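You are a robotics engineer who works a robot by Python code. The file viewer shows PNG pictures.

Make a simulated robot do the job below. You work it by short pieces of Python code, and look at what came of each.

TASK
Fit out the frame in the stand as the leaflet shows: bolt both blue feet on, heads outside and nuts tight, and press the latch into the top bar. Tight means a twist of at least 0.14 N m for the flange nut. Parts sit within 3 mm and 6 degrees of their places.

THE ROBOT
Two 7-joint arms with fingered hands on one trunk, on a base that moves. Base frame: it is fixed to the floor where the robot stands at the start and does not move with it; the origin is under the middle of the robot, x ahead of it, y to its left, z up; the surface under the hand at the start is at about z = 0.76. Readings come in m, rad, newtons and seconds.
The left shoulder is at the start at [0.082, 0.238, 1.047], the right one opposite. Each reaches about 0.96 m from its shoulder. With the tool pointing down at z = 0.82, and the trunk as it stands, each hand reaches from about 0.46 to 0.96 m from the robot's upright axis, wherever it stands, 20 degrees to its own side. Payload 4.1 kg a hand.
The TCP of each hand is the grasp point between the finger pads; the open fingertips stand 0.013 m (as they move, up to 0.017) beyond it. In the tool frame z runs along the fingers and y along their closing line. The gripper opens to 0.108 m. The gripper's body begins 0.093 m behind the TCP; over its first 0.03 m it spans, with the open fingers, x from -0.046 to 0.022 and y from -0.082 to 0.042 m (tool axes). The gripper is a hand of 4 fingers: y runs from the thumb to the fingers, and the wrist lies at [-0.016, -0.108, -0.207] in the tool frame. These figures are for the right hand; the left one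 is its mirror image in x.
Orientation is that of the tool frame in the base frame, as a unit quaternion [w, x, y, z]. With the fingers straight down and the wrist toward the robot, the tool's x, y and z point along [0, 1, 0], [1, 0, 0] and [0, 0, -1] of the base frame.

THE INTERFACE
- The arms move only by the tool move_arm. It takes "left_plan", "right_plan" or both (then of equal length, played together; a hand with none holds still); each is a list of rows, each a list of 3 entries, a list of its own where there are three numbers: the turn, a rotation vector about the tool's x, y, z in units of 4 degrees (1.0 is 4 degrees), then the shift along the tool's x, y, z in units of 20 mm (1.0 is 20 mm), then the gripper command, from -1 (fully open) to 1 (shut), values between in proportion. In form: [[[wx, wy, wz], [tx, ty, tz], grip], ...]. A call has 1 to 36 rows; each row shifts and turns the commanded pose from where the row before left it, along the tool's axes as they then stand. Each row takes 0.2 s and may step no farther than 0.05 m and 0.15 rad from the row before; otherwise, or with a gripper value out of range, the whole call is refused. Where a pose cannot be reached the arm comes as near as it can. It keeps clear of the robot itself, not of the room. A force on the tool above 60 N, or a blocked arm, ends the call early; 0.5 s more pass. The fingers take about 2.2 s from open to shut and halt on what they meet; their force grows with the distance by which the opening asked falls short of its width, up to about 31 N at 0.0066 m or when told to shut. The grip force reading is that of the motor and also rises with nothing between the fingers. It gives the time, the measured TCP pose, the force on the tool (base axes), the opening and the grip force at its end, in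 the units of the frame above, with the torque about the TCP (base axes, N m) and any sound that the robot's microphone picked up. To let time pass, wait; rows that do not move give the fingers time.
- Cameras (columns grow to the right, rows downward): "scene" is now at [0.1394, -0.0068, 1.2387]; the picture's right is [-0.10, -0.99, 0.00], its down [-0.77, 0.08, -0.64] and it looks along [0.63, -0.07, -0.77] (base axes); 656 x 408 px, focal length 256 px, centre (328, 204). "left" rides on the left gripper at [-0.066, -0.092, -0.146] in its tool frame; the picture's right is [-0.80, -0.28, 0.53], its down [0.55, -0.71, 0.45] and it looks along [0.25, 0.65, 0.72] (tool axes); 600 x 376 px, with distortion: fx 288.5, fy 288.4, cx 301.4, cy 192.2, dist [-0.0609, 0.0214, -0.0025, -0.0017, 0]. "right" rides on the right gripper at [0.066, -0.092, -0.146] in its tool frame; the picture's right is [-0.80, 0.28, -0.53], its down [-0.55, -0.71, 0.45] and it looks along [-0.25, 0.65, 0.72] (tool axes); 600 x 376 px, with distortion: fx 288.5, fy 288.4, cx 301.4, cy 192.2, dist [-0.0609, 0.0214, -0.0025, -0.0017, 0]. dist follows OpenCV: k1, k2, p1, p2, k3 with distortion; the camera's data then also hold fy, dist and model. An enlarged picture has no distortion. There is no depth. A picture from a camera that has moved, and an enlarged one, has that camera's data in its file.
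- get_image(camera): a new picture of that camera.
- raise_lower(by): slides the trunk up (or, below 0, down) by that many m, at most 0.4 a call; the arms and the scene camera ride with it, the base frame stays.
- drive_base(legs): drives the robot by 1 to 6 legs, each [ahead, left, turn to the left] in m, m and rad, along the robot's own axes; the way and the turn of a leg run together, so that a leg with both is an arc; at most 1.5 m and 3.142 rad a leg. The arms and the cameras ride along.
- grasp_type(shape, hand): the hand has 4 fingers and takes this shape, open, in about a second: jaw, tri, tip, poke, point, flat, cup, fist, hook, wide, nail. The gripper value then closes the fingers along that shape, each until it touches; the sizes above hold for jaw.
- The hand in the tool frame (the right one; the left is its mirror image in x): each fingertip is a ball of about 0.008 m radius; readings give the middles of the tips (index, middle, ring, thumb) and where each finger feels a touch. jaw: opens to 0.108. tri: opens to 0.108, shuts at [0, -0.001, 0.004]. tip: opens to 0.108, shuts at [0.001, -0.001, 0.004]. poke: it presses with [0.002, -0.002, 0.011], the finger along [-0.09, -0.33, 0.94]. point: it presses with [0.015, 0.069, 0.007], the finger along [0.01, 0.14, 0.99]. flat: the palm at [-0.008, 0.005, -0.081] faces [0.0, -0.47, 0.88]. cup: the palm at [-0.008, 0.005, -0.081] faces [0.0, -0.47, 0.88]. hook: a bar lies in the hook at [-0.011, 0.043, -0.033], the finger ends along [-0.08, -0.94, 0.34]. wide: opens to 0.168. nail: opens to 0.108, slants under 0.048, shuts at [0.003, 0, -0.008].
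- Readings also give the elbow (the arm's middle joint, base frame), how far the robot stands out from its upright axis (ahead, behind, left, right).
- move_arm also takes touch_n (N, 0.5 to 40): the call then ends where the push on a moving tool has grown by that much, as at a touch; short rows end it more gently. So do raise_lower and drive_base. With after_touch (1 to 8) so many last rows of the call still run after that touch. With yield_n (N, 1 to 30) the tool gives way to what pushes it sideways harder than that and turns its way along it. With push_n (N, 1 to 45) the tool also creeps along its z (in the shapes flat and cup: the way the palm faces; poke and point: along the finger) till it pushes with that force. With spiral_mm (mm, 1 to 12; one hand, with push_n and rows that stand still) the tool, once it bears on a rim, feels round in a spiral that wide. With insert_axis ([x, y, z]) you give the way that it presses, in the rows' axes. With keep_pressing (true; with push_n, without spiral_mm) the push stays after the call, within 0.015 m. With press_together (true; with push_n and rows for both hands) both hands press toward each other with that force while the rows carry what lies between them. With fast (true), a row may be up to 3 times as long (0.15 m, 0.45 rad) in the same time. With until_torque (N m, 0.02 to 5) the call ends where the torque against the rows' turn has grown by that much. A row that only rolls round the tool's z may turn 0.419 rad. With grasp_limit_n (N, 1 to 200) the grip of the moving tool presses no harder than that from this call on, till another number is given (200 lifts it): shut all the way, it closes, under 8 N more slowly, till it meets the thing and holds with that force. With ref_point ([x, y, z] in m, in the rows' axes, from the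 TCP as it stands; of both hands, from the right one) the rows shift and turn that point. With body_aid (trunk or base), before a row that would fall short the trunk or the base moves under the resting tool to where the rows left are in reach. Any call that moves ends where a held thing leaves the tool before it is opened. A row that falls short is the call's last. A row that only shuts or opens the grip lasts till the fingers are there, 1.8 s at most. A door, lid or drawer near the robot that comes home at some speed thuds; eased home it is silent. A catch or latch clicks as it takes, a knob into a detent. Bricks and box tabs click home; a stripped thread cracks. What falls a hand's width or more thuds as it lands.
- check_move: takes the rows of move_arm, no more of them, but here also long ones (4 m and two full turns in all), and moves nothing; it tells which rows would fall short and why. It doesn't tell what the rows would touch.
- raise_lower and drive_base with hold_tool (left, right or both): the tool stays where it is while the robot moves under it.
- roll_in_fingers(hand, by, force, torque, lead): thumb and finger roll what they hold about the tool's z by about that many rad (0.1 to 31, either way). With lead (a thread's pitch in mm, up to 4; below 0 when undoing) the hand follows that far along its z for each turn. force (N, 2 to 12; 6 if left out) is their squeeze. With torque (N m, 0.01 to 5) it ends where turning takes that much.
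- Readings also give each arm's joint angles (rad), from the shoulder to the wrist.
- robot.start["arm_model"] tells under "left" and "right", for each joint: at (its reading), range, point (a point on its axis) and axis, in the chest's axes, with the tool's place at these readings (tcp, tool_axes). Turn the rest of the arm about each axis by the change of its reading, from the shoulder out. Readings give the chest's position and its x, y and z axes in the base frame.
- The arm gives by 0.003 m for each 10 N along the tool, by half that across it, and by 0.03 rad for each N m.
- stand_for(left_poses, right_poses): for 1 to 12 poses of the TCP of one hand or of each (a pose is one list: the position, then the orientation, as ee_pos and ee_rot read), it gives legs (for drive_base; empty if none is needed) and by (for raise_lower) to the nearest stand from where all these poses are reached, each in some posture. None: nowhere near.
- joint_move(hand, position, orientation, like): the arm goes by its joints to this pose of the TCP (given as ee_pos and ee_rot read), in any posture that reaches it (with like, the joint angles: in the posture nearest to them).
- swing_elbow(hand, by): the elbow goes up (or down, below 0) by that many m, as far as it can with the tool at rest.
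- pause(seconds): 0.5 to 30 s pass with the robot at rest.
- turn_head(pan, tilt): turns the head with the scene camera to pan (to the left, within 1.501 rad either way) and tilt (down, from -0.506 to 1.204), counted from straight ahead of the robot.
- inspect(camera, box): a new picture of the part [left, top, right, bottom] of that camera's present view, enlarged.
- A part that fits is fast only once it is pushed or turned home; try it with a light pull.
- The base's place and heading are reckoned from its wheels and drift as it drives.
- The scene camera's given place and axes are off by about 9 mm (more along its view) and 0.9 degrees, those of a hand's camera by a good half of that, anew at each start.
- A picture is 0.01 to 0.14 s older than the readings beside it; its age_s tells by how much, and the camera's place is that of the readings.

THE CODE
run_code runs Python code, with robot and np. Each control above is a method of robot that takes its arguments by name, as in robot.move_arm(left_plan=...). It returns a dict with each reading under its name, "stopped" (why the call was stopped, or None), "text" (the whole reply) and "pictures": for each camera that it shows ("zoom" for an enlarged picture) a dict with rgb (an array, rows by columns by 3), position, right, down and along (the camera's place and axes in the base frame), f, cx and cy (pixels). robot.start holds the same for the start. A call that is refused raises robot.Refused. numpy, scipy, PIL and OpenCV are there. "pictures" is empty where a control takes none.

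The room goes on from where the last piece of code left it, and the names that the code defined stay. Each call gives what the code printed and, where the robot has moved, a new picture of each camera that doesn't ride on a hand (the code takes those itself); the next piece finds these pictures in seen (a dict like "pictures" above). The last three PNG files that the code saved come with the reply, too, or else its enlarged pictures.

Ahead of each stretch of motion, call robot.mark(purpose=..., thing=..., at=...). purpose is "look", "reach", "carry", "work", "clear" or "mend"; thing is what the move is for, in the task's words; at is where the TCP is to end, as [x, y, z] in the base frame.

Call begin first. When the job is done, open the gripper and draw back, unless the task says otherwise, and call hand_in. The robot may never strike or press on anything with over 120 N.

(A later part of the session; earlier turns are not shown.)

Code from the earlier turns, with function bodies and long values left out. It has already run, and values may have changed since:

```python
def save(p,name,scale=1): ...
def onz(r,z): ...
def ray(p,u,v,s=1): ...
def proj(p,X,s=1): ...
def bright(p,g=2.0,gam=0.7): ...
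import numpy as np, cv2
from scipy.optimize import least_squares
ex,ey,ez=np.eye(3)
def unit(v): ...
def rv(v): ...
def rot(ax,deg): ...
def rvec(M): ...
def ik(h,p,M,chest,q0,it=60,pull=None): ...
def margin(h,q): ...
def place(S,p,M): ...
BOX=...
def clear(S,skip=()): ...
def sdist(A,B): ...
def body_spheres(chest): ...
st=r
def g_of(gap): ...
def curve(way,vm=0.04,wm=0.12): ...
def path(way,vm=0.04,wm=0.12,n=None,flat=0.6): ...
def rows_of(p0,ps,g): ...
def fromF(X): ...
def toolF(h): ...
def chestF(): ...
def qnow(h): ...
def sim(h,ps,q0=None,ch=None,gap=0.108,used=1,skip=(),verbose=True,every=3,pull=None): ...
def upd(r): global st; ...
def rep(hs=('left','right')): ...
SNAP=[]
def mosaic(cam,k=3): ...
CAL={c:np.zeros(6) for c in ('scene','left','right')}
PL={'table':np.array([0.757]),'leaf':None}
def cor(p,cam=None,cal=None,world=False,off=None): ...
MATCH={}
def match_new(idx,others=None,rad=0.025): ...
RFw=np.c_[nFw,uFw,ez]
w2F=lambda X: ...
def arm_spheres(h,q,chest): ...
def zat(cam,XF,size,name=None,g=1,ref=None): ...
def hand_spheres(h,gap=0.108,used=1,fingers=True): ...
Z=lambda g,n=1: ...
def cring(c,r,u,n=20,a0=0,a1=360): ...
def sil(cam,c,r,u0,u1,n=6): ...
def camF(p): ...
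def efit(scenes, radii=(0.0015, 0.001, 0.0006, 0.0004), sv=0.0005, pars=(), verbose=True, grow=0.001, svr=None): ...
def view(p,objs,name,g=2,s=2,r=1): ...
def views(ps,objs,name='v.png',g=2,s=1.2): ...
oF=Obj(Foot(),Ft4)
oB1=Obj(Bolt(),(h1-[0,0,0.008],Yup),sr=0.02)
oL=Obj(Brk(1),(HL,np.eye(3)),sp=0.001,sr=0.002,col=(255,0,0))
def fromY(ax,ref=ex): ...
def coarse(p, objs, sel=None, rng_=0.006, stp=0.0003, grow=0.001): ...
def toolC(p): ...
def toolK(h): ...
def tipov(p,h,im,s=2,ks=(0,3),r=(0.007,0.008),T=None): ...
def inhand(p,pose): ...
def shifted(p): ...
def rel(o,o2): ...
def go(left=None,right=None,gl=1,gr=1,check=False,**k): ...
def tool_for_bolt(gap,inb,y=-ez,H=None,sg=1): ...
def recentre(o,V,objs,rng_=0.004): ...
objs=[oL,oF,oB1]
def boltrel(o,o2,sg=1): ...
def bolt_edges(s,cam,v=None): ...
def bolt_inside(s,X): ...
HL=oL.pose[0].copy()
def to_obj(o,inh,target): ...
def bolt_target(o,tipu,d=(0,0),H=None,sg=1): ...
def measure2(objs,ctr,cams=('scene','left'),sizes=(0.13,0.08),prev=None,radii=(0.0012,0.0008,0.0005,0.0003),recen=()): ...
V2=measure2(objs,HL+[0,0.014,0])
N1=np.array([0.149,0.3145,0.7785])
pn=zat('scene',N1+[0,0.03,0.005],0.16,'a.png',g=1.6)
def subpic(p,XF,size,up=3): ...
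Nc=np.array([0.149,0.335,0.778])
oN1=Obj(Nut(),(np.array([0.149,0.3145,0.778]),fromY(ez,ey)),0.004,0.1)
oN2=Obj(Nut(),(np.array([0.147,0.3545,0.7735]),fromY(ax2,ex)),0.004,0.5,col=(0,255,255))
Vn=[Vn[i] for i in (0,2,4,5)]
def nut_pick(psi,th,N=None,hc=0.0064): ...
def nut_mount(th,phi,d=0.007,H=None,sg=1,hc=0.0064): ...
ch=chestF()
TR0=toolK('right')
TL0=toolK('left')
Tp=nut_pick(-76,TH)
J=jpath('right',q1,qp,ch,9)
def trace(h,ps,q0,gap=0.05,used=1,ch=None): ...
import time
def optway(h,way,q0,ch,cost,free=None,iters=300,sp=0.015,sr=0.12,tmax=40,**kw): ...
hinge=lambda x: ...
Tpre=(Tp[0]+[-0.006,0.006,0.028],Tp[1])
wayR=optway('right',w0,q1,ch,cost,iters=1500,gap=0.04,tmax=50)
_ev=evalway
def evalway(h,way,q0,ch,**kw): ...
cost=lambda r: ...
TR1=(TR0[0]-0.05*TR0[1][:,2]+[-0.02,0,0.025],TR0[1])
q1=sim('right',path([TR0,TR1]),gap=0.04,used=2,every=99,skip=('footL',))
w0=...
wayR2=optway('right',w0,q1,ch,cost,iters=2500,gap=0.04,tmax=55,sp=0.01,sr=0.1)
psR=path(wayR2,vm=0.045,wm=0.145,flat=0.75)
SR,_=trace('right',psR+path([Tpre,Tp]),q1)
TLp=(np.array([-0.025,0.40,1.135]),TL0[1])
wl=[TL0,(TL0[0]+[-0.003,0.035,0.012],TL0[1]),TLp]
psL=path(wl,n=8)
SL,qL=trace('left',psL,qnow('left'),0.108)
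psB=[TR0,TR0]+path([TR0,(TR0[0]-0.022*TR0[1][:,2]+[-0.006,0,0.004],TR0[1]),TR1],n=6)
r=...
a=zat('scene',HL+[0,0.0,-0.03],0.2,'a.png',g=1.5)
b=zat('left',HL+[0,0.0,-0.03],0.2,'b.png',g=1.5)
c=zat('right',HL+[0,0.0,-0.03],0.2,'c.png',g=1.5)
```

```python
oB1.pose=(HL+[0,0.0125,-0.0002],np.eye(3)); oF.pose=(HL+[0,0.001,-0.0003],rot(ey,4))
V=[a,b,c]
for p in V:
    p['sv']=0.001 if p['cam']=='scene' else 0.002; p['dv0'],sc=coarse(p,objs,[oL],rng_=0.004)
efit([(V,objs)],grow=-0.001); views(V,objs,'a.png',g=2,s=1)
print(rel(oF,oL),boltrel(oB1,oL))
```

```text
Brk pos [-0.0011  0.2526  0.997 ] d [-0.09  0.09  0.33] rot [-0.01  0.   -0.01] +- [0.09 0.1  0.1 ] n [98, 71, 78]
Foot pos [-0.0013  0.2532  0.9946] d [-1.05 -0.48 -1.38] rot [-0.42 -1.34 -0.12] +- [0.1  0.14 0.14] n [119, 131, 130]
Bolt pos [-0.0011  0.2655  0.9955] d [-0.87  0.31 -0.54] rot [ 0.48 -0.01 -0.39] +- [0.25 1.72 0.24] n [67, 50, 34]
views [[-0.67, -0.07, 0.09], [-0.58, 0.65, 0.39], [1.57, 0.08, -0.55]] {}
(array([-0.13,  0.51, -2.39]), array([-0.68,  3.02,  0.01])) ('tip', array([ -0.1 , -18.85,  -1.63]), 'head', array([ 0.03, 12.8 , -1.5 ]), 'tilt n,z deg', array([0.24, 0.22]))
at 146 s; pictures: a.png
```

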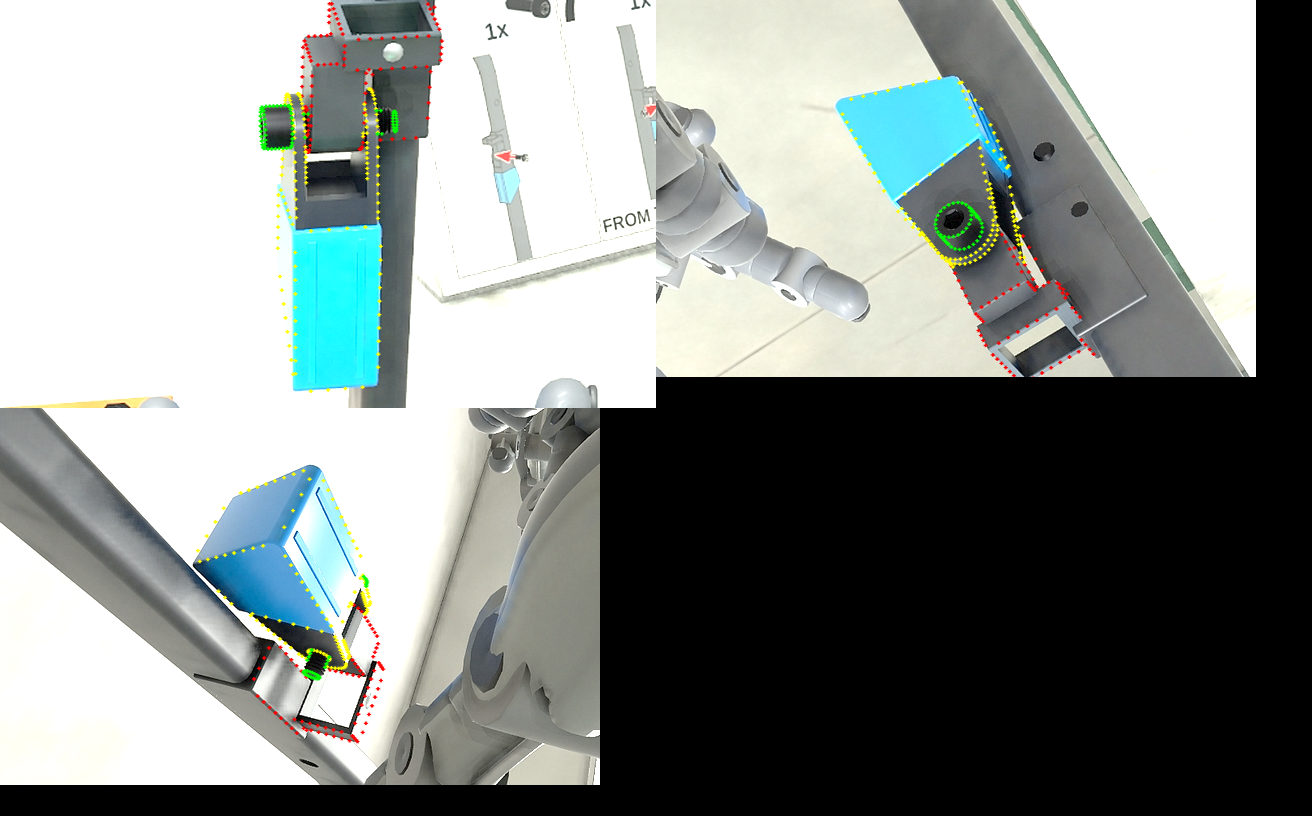

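```python
ch=chestF(); TR1=toolK('right'); q1=qnow('right'); TL1=toolK('left')
SL=np.vstack([arm_spheres('left',qnow('left'),ch),place(hand_spheres('left',0.05),*TL1)])
cost2=lambda r:cost(r)+80*hinge(0.025-r['co'])
w0=[TR1,(wayR2[1][0],wayR2[1][1]),(np.array([0.07,0.375,0.845]),J[6][1]),Tpre]
wayR3=optway('right',w0,q1,ch,cost2,iters=2500,gap=0.04,tmax=55,sp=0.01,sr=0.1,others=SL)
for w in wayR3: print(w[0].round(3),w[1][:,1].round(2),w[1][:,2].round(2))
psR=path(wayR3,vm=0.045,wm=0.145,flat=0.75); qq=sim('right',psR,q0=q1,gap=0.04,every=3)
SR,_=trace('right',psR,q1); print([round(sdist(SL,S),3) for S in SR[::3]])
```

```text
iters 420 cost 4.98 {'q': [0.975, -0.244, -0.213, 1.04, -0.661, -1.614, 1.974], 'm': 0.151, 'ca': 0.05, 'ch': 0.02, 'b': 0.139, 'er': 0.0, 'tr': 4.891, 'T': 37.34, 'co': 0.037, 'L': 0.35}
[-0.066  0.253  0.93 ] [0.01 1.   0.03] [ 0.7  -0.03  0.71]
[-0.071  0.351  0.858] [-0.04  0.88  0.48] [ 0.34  0.46 -0.82]
[0.044 0.362 0.849] [ 0.88 -0.39  0.28] [ 0.23 -0.16 -0.96]
[0.142 0.32  0.816] [ 0.24 -0.97 -0.  ] [ 0.56  0.14 -0.82]
0 [-0.066  0.254  0.929] [ 0.17  0.41 -0.59  2.11  0.51  0.22 -2.12] e0.000 m0.41 (0.14, 'clL') (0.038, 'footL') b0.19 [-0.5  -0.02  0.69]
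3 [-0.067  0.267  0.92 ] [ 0.13  0.34 -0.53  2.2   0.55 -0.02 -2.04] e0.000 m0.31 (0.159, 'clL') (0.038, 'footL') b0.17 [-0.52 -0.    0.68]
6 [-0.069  0.289  0.904] [ 0.14  0.26 -0.44  2.32  0.6  -0.48 -1.79] e0.000 m0.19 (0.167, 'footL') (0.037, 'footL') b0.14 [-0.51  0.03  0.68]
9 [-0.07   0.31   0.888] [ 0.27  0.29 -0.36  2.36  0.76 -0.87 -1.43] e0.000 m0.16 (0.146, 'footL') (0.043, 'footL') b0.17 [-0.46  0.02  0.69]
12 [-0.071  0.329  0.875] [ 0.43  0.35 -0.3   2.28  1.02 -1.1  -1.15] e0.000 m0.23 (0.11, 'footL') (0.061, 'footL') b0.20 [-0.4   0.    0.73]
15 [-0.071  0.342  0.865] [ 0.54  0.35 -0.27  2.17  1.2  -1.23 -0.92] e0.000 m0.35 (0.074, 'footL') (0.058, 'footL') b0.22 [-0.36  0.01  0.75]
18 [-0.071  0.35   0.859] [ 0.59  0.33 -0.27  2.11  1.21 -1.3  -0.67] e0.000 m0.40 (0.055, 'footL') (0.05, 'footL') b0.22 [-0.34  0.02  0.76]
21 [-0.066  0.354  0.856] [ 0.6   0.29 -0.32  2.14  0.98 -1.36 -0.36] e0.000 m0.38 (0.058, 'footL') (0.045, 'footL') b0.21 [-0.34  0.04  0.76]
24 [-0.051  0.357  0.855] [ 0.63  0.2  -0.42  2.14  0.59 -1.47 -0.03] e0.000 m0.37 (0.069, 'footL') (0.046, 'footL') b0.20 [-0.33  0.07  0.75]
27 [-0.028  0.36   0.854] [ 0.69  0.09 -0.53  2.05  0.16 -1.61  0.26] e0.000 m0.39 (0.074, 'footL') (0.049, 'footL') b0.18 [-0.32  0.12  0.76]
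30 [0.    0.361 0.853] [ 0.78 -0.02 -0.6   1.83 -0.18 -1.74  0.53] e0.000 m0.27 (0.082, 'footL') (0.053, 'footL') b0.17 [-0.31  0.17  0.78]
33 [0.029 0.362 0.851] [ 0.87 -0.11 -0.58  1.56 -0.4  -1.81  0.82] e0.000 m0.19 (0.091, 'footL') (0.048, 'footL') b0.17 [-0.3   0.21  0.81]
36 [0.057 0.361 0.847] [ 0.93 -0.18 -0.5   1.35 -0.52 -1.83  1.13] e0.000 m0.18 (0.094, 'footL') (0.039, 'footL') b0.16 [-0.29  0.24  0.83]
39 [0.088 0.349 0.837] [ 0.95 -0.21 -0.41  1.22 -0.57 -1.77  1.47] e0.000 m0.20 (0.079, 'footL') (0.026, 'footL') b0.15 [-0.29  0.25  0.83]
42 [0.121 0.331 0.824] [ 0.96 -0.22 -0.32  1.13 -0.61 -1.69  1.79] e0.000 m0.19 (0.06, 'footL') (0.027, 'footL') b0.15 [-0.29  0.25  0.83]
45 [0.14  0.321 0.816] [ 0.97 -0.22 -0.27  1.06 -0.61 -1.64  1.97] e0.000 m0.18 (0.051, 'footL') (0.021, 'nut2') b0.15 [-0.28  0.25  0.84]
46 [0.142 0.32  0.816] [ 0.98 -0.22 -0.26  1.05 -0.61 -1.63  1.99] e0.000 m0.18 (0.05, 'footL') (0.02, 'nut2') b0.15 [-0.28  0.25  0.84]
right rows 47 min margin 0.15 arm (0.05, 'footL') hand (0.02, 'nut2') err 0.0001
[np.float64(0.189), np.float64(0.191), np.float64(0.195), np.float64(0.187), np.float64(0.172), np.float64(0.154), np.float64(0.146), np.float64(0.144), np.float64(0.133), np.float64(0.119), np.float64(0.098), np.float64(0.057), np.float64(0.039), np.float64(0.037), np.float64(0.05), np.float64(0.062)]
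at 146 s; pictures: none, as the robot has not moved
```

```python
robot.mark(purpose='reach',thing='left flange nut',at=fromF(Tp[0]).tolist())
rowsR=rows_of(TR1,psR,g_of(0.022))
t=robot.check_move(right_plan=rowsR[:36])['text']; print(t.split('\n')[0])
_,qexp=trace('right',psR[:24],q1)
upd(robot.move_arm(right_plan=rowsR[:24],left_plan=Z(g_of(0.022),24))); print(qnow('right').round(2),qexp.round(2),st['stopped'])
if not st['stopped'] and np.abs(qnow('right')-qexp).max()<0.25:
    upd(robot.move_arm(right_plan=rowsR[24:]))
rep(); print(st['left_fingertips'],st['right_fingertips'])
a=zat('scene',N1,0.2,'a.png',g=1.5); b=zat('right',N1+[0,0.01,0.01],0.12,'b.png',g=1.5); c=zat('scene',toolF('left')[0]+[0,0.03,0],0.2,'c.png',g=1.2)
```

```text
every row is in reach
[ 0.61  0.24 -0.39  2.14  0.73 -1.41 -0.15] [ 0.62  0.24 -0.38  2.15  0.73 -1.42 -0.14] None
t 157.1 stopped: None []
left F [-0.02    0.4009  1.1323] y [-0.006  0.001 -1.   ] z [ 0.013 -1.    -0.001] gap 0.0219 gf 0.0 force(F) [ 1.2  0.1 -0.5] tq [-0.02 -0.02 -0.03] q [ 1.72  1.18 -1.21  1.72  2.48 -1.02  2.46] elbow [-0.3   0.83  1.2 ]
right F [0.1455 0.3205 0.8098] y [ 0.242 -0.97   0.002] z [ 0.554  0.137 -0.821] gap 0.0223 gf 0.1 force(F) [-0.5 -0.5 -0.1] tq [0.   0.02 0.03] q [ 1.02  0.   -0.64  1.14 -0.22 -1.76  2.21] elbow [-0.25  0.19  0.85]
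[[-0.0023, 0.0194, -0.0078], [0.0088, -0.0037, -0.0507], [0.0269, -0.0076, -0.0596], [0.0009, -0.0201, -0.0088]] [[-0.0001, 0.0186, 0.0041], [-0.0092, -0.0036, -0.0509], [-0.0275, -0.0074, -0.0602], [-0.0013, -0.02, 0.0035]]
at 157 s; pictures: scene, a.png, b.png, c.png
```

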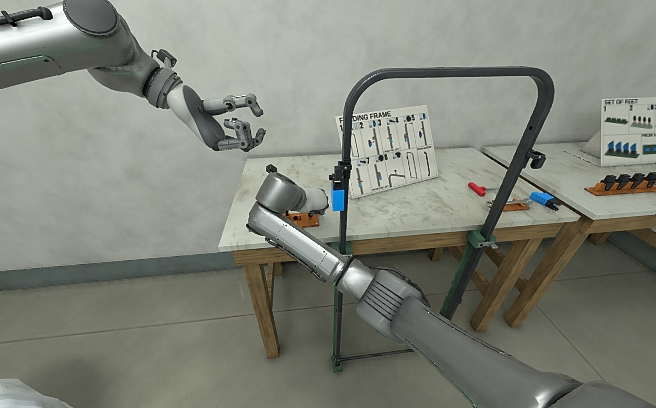

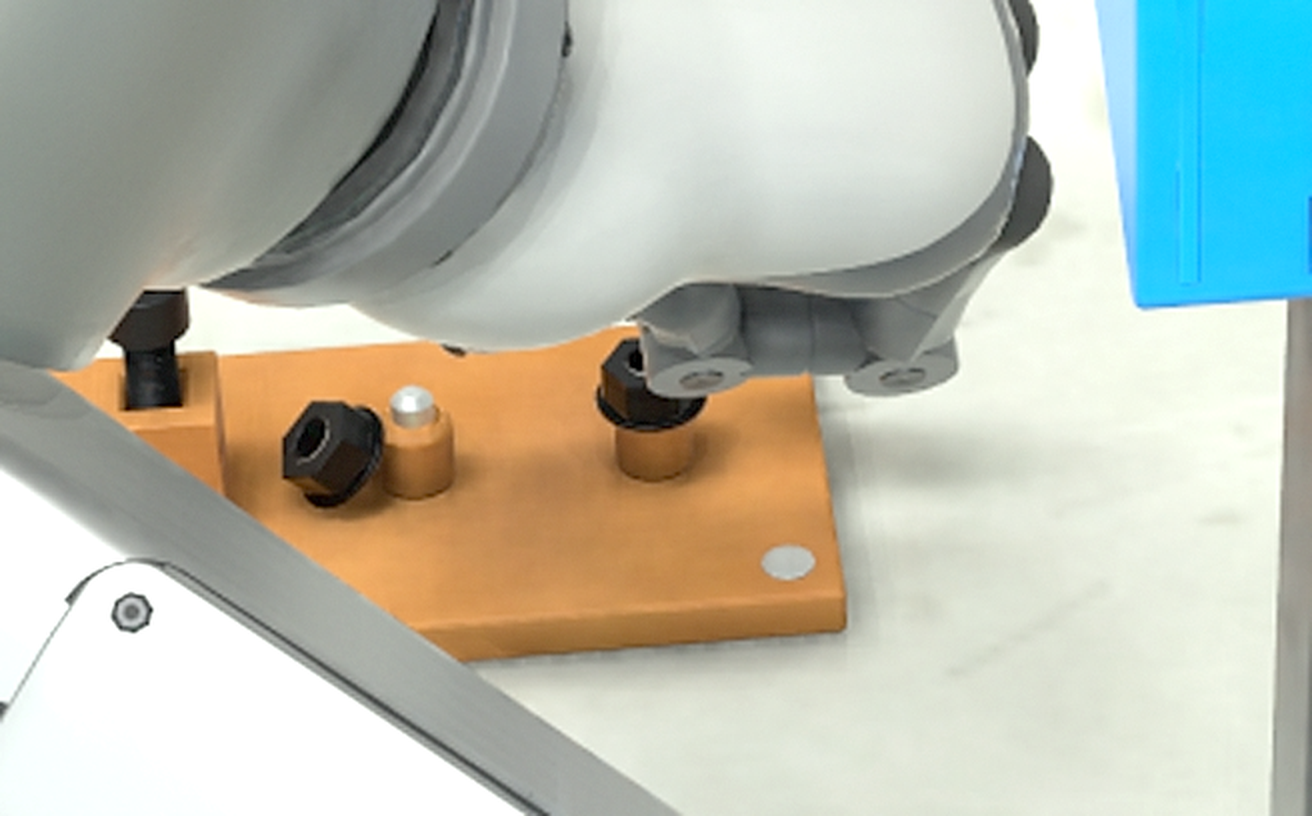

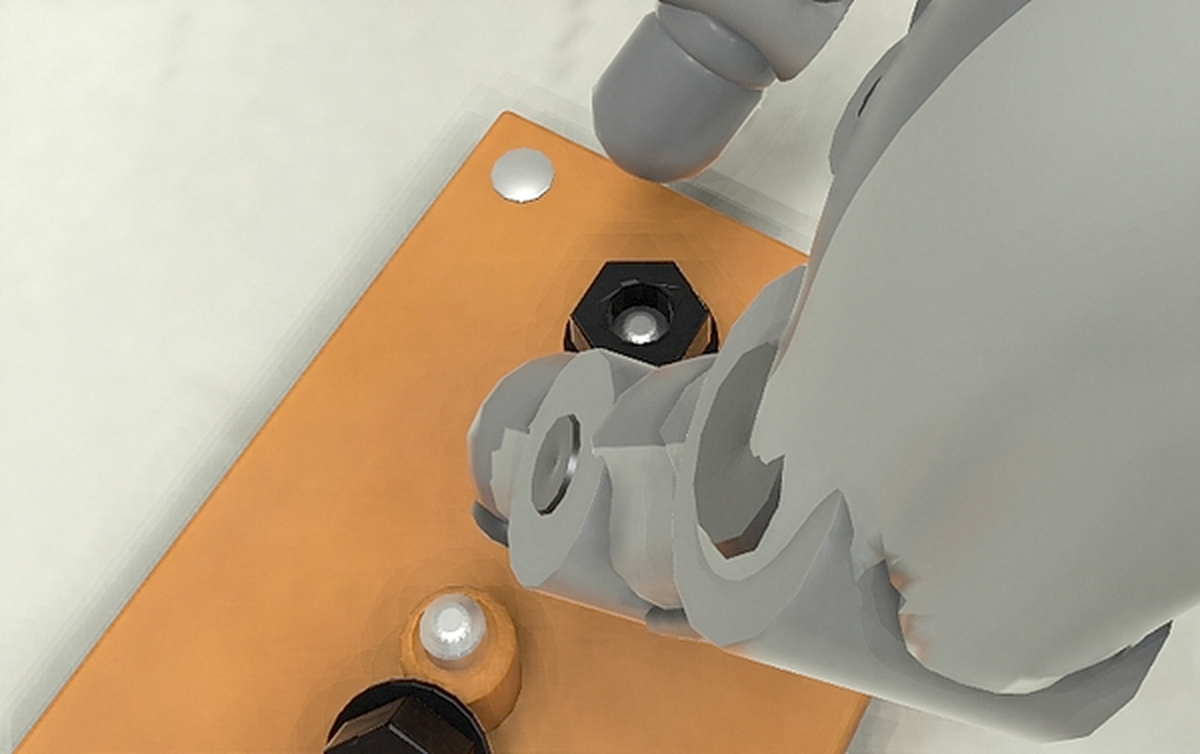

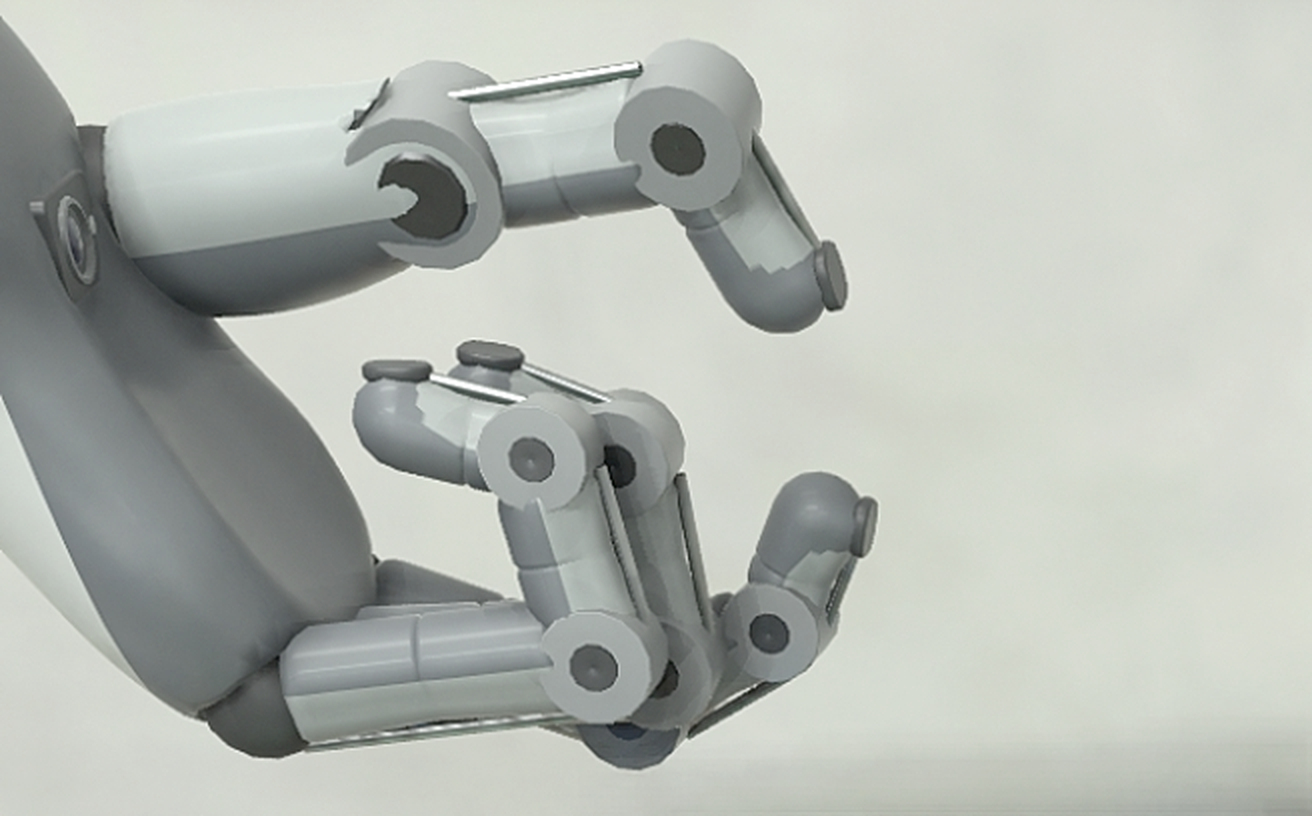

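```python
b=zat('right',np.array([0.149,0.338,0.779]),0.13); b['sv']=0.002
b['dv0'],sc=coarse(b,[oN1,oN2],[oN1],rng_=0.004,grow=-0.002); print(b['dv0'],sc)
a1=subpic(a,Nc,0.09); a1['sv']=0.001; a1['dv0']=Vn[0]['dv']
oN2.pose=(np.array([0.1492,0.3612,0.7735]),fromY([-0.15,0.82,0.55],ex)@rot(ey,15)); oN2.sr=0.3
VV=Vn[:3]+[b]
for k in range(2):
    efit([(VV,[oN1,oN2])],radii=(0.0012,0.0008,0.0005,0.0004),grow=-0.002)
    for p in VV: p['dv0']=p['dv']
print(oN2.pose[1].round(3)); im=view(b,[oN1,oN2],None,g=3); save(tipov(b,'right',im,r=(0.0075,0.0075)),'b.png'); views(VV[:3],[oN1,oN2],'a.png',g=3,s=1.1)
inN=inhand(b,oN1.pose); print('nut in hand',(inN[0]*1000).round(1),inN[1][:,1].round(3)); print(toolC(b)[0],toolF('right')[0],toolK('right')[0])
```

```text
[ 0.0002  0.0011 -0.0007] 0.817265966518797
Nut pos [0.1505 0.315  0.7775] d [ 1.03  0.2  -0.98] rot [ 0.1  -1.02  0.46] +- [0.45 0.53 0.63] n [104, 113, 97, 35]
Nut pos [0.1491 0.3619 0.772 ] d [-0.11  0.66 -1.52] rot [6.98 7.06 1.2 ] +- [0.42 0.74 0.61] n [104, 105, 94, 95]
views [[-0.18, -0.69, 0.0], [-0.24, 0.21, 0.18], [0.69, 0.35, -0.37], [-0.86, 0.71, 0.17]] {}
Nut pos [0.151  0.3151 0.7769] d [ 0.44  0.07 -0.61] rot [-0.27  0.06  0.12] +- [0.46 0.54 0.62] n [104, 113, 96, 36]
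Nut pos [0.1492 0.3617 0.7716] d [ 0.08 -0.17 -0.34] rot [ 3.13 -1.26  0.62] +- [0.44 0.68 0.63] n [105, 104, 95, 90]
views [[0.02, -0.81, 0.08], [-0.09, 0.29, -0.43], [0.42, 0.37, 0.13], [-1.29, 0.58, 0.67]] {}
[[ 0.928 -0.114  0.354]
 [ 0.326  0.706 -0.628]
 [-0.178  0.699  0.693]]
nut in hand [-16.2   4.3  27.8] [ 0.545 -0.004 -0.839]
[0.1461 0.3193 0.8097] [0.1455 0.3205 0.8098] [0.1415 0.3176 0.8123]
at 157 s; pictures: b.png, a.png
```

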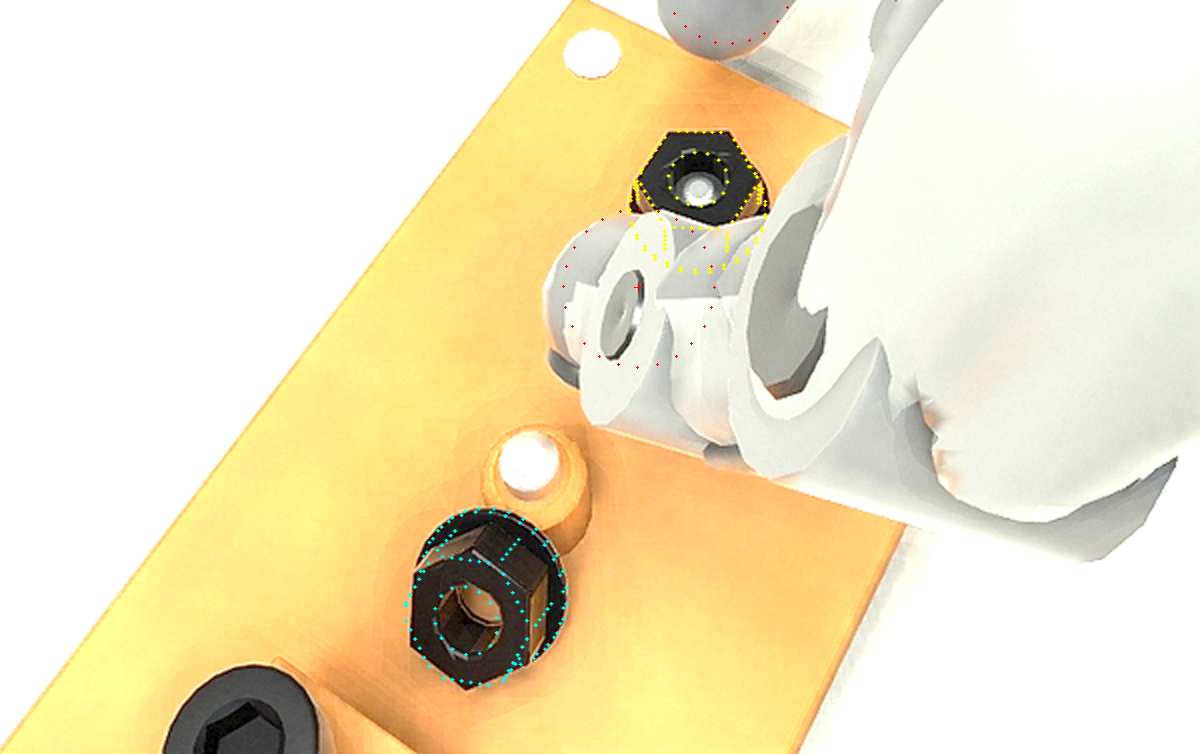

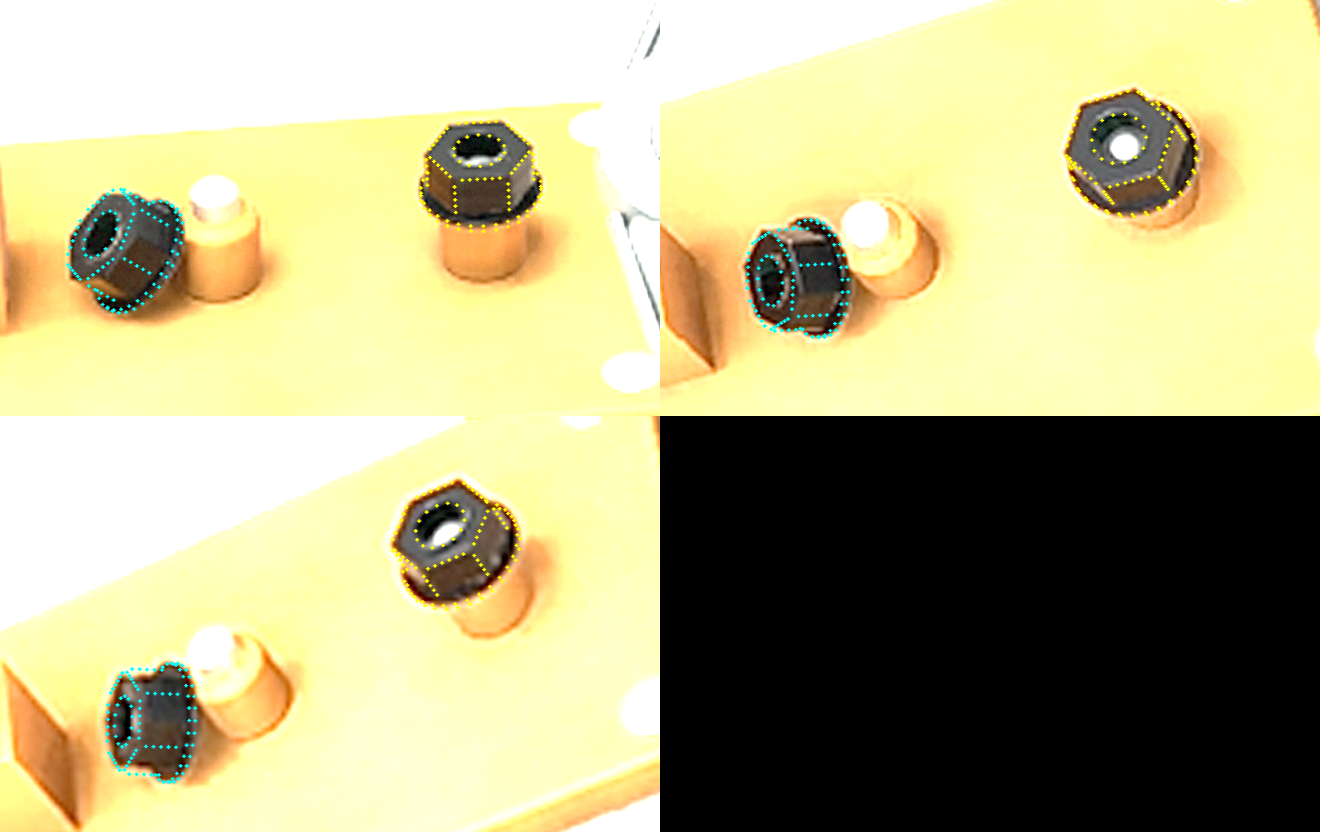

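```python
c=zat('left',np.array([0.149,0.32,0.795]),0.16,'c.png',g=1.5)
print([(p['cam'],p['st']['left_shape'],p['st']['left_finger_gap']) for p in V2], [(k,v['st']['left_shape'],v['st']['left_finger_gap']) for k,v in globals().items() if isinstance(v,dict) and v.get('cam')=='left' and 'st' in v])
pl_=V2[1]; im=cv2.resize(bright(pl_,1.2),None,fx=2,fy=2); save(tipov(pl_,'left',im,r=(0.0075,0.0075)),'a.png'); print(pl_['st']['left_fingertips'],st['right_fingertips'],CAL)
```

```text
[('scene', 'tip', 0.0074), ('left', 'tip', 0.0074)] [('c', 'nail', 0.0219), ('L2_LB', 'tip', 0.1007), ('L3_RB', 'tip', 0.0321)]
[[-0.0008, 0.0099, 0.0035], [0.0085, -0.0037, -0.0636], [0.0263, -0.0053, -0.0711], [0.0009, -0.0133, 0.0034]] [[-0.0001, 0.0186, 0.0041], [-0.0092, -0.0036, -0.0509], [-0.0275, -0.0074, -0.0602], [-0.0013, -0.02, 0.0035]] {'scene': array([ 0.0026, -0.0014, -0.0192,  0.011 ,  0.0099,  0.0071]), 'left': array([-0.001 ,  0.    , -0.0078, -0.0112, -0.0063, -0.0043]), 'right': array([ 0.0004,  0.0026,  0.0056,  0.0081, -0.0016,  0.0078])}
at 157 s; pictures: c.png, a.png
```

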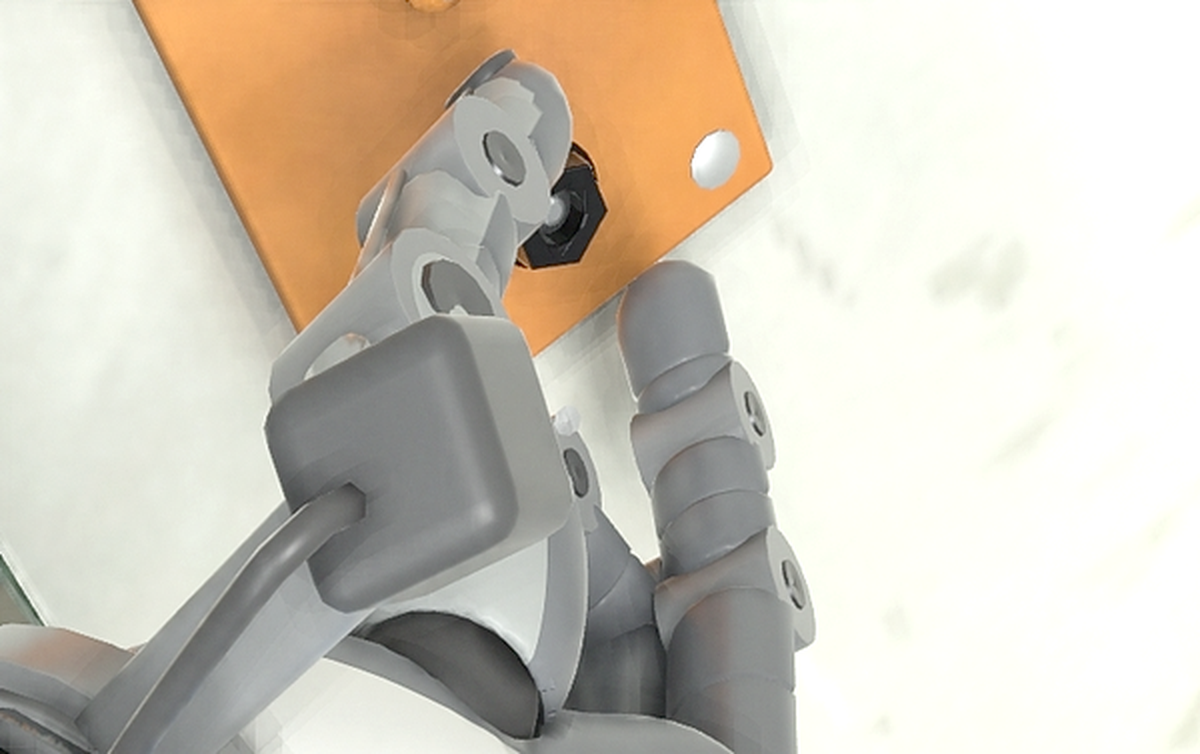

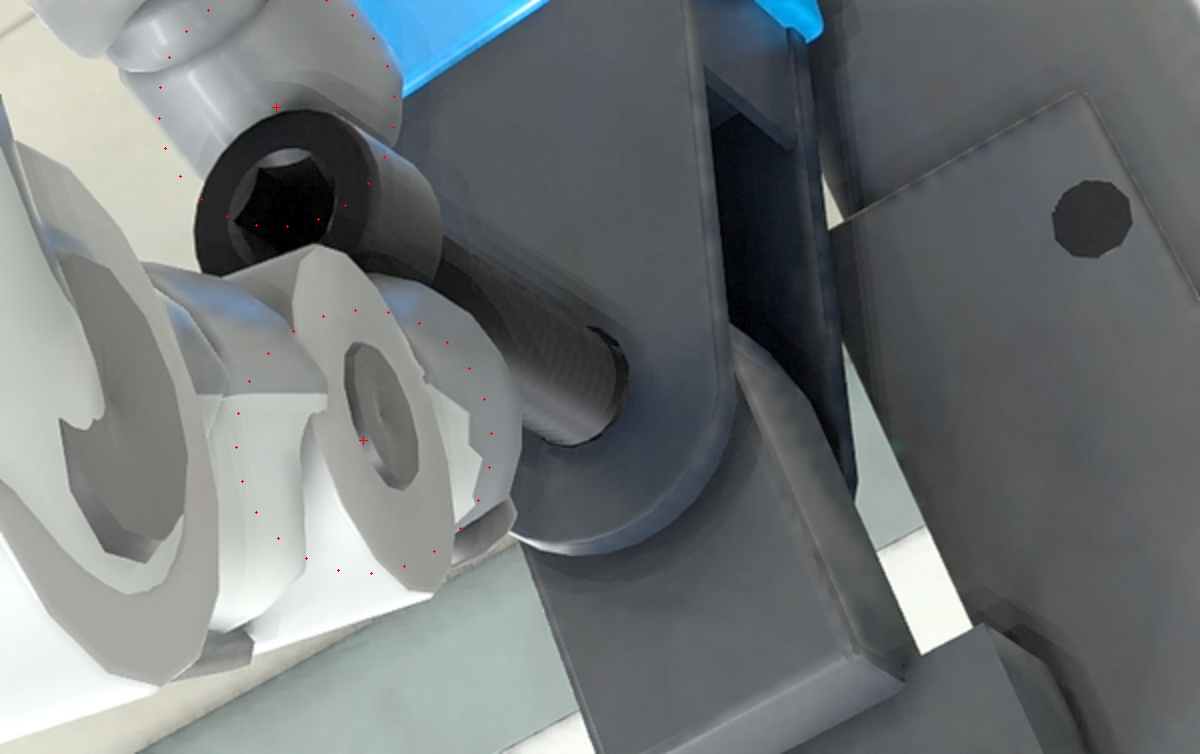

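```python
class Peg:
    par=dict(r=5.6,h=10.0,rp=3.0,hp=15.0)
    def edges(s,cam,v=None):
        v={k:x/1000 for k,x in (v or s.par).items()}
        E=[cring((0,0),v['r'],0,24),cring((0,0),v['r']-0.0002,v['h'],24)]+sil(cam,(0,0),v['r'],0,v['h'],8)
        X=np.vstack([e[0] for e in E]); return X,np.vstack([e[1] for e in E]),np.ones(len(X))
    def inside(s,X):
        v={k:x/1000 for k,x in s.par.items()}; r=np.hypot(X[:,0],X[:,2]); return (r<v['r']-0.0003)&(X[:,1]>-0.001)&(X[:,1]<v['h']-0.0001)
def vert(p,uv0,uv1,z0,s=2):
    pc=camF(p); X=onz(ray(pc,*uv0,s),z0); o,d=ray(pc,*uv1,s); t=((X-o)[:2]@d[:2])/(d[:2]@d[:2]); return X.round(4),(o+t*d).round(4)
print(PL['table'], 'table in F', w2F(np.array([0.7,0.1,PL['table'][0]])))
print('tray front edge',vert(pn,(600,733),(600,690),0.759))
print('tray corner',vert(a,(845,630),(845,594),0.759))
for zt in (0.765,0.767):
    X=onz(ray(camF(pn),912,508,2),zt); X=X+0.0056*unit([1,-0.05,0]); uv=proj(camF(pn),X,2)[0]; print(zt,vert(pn,uv,(903,363),zt))
SNAP.append(mosaic('right')); match_new([13],[0,1,4,6,7,9,10],rad=0.012)
for k,m in MATCH.items():
    if k[0]==13 and k[2]=='table':
        def f(x):
            pa=cor(SNAP[13],world=True); pa['position']=pa['position']+x; pb=cor(SNAP[k[1]],world=True)
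            return np.concatenate([(onz(ray(pa,*r_[:2]),PL['table'][0])-onz(ray(pb,*r_[2:]),PL['table'][0]))[:2] for r_ in m])*1000
        s=least_squares(f,np.zeros(3),x_scale=0.001); print(k,len(m),(s.x@RFw*1000).round(2),s.fun.std().round(2))
```

```text
[0.7589] table in F [0.2794 0.0891 0.7589]
tray front edge (array([0.1154, 0.3544, 0.759 ]), array([0.1154, 0.354 , 0.7656]))
tray corner (array([0.1148, 0.2889, 0.759 ]), array([0.1148, 0.2888, 0.7658]))
0.765 (array([0.1529, 0.314 , 0.765 ]), array([0.1529, 0.3143, 0.7833]))
0.767 (array([0.1503, 0.3141, 0.767 ]), array([0.1503, 0.3144, 0.7852]))
(13, 0, 'table', 60) (13, 0, 'leaf', 44) (13, 1, 'table', 58) (13, 1, 'leaf', 6) (13, 4, 'table', 60) (13, 4, 'leaf', 44) (13, 6, 'table', 60) (13, 6, 'leaf', 45) (13, 7, 'table', 36) (13, 7, 'leaf', 12) (13, 9, 'table', 20) (13, 9, 'leaf', 11) (13, 10, 'table', 60) (13, 10, 'leaf', 40) 
(13, 0, 'table') 60 [ 1.07 -1.49 -1.06] 0.41
(13, 1, 'table') 58 [ 1.42 -1.78 -1.37] 0.43
(13, 4, 'table') 60 [ 0.94 -1.53 -1.06] 0.4
(13, 6, 'table') 60 [ 1.3  -2.01 -1.25] 0.5
(13, 7, 'table') 36 [ 0.75 -0.95 -0.43] 0.3
(13, 9, 'table') 20 [ 0.8  -1.1  -0.93] 0.2
(13, 10, 'table') 60 [ 1.58 -2.04 -1.31] 0.71
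at 157 s; pictures: 379_zoom.png, 380_zoom.png, 381_zoom.png
```

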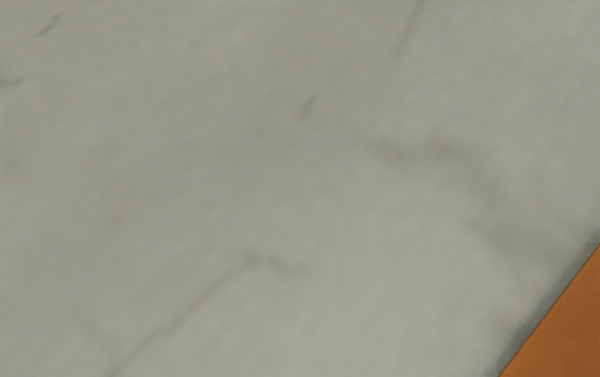

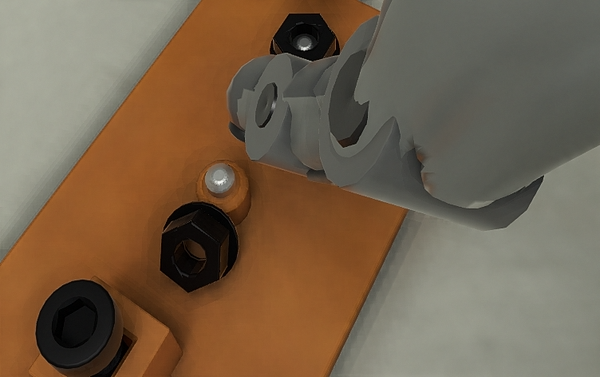

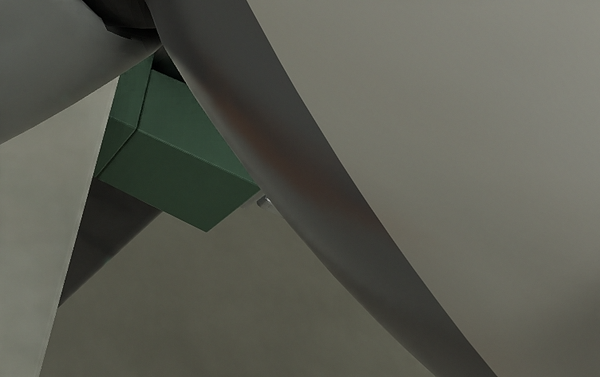

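```python
PC=np.array([-0.0002,-0.0007,0.0038])
Xn=oN1.pose[0]+b['dv']; C_=camF(b)['position']; Xn=C_+(Xn-C_)*(0.7779-C_[2])/(Xn[2]-C_[2])
Tc=toolC(b); dF=Xn+[0,0,0.0062]-(Tc[0]+Tc[1]@PC); print('move',(dF*1000).round(1))
T0=Tc; ps=path([T0,(T0[0]+dF*[0.85,0.85,0.45],T0[1]),(T0[0]+dF,T0[1])],n=5)
robot.mark(purpose='reach',thing='left flange nut',at=fromF(T0[0]+dF).tolist())
r=go(right=(T0,ps),gr=g_of(0.0185),touch_n=3); rep(['right'])
b2=zat('right',np.array([0.15,0.315,0.783]),0.07); c2=zat('left',np.array([0.15,0.315,0.783]),0.08); a2=zat('scene',np.array([0.15,0.315,0.783]),0.12,'a.png',g=2)
for p in (b2,c2):
    p['sv']=0.002; p['dv0'],sc=coarse(p,[oN1],[oN1],rng_=0.004,grow=-0.004); p['dv']=p['dv0']; print(p['dv'],sc)
save(tipov(b2,'right',view(b2,[oN1],None,g=2),r=(0.0075,0.0075)),'b.png'); view(c2,[oN1],'c.png',g=2)
print((inhand(b2,oN1.pose)[0]+inN[1][:,1]*0.0062)*1000)
```

```text
move [  1.7  -4.6 -22.4]
t 158.8 stopped: None []
right F [0.1484 0.3154 0.7859] y [ 0.244 -0.97   0.001] z [ 0.554  0.139 -0.821] gap 0.0175 gf 0.1 force(F) [-0.6  0.7  0.5] tq [ 0.01 -0.03  0.01] q [ 0.99 -0.   -0.65  1.11 -0.23 -1.72  2.23] elbow [-0.26  0.19  0.85]
[-0.0008  0.0004 -0.0008] 0.7357274611686203
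[-0.0011  0.0039 -0.004 ] nan
[-2.1236  1.2513  5.2338]
at 159 s; pictures: scene, a.png, b.png, c.png
```

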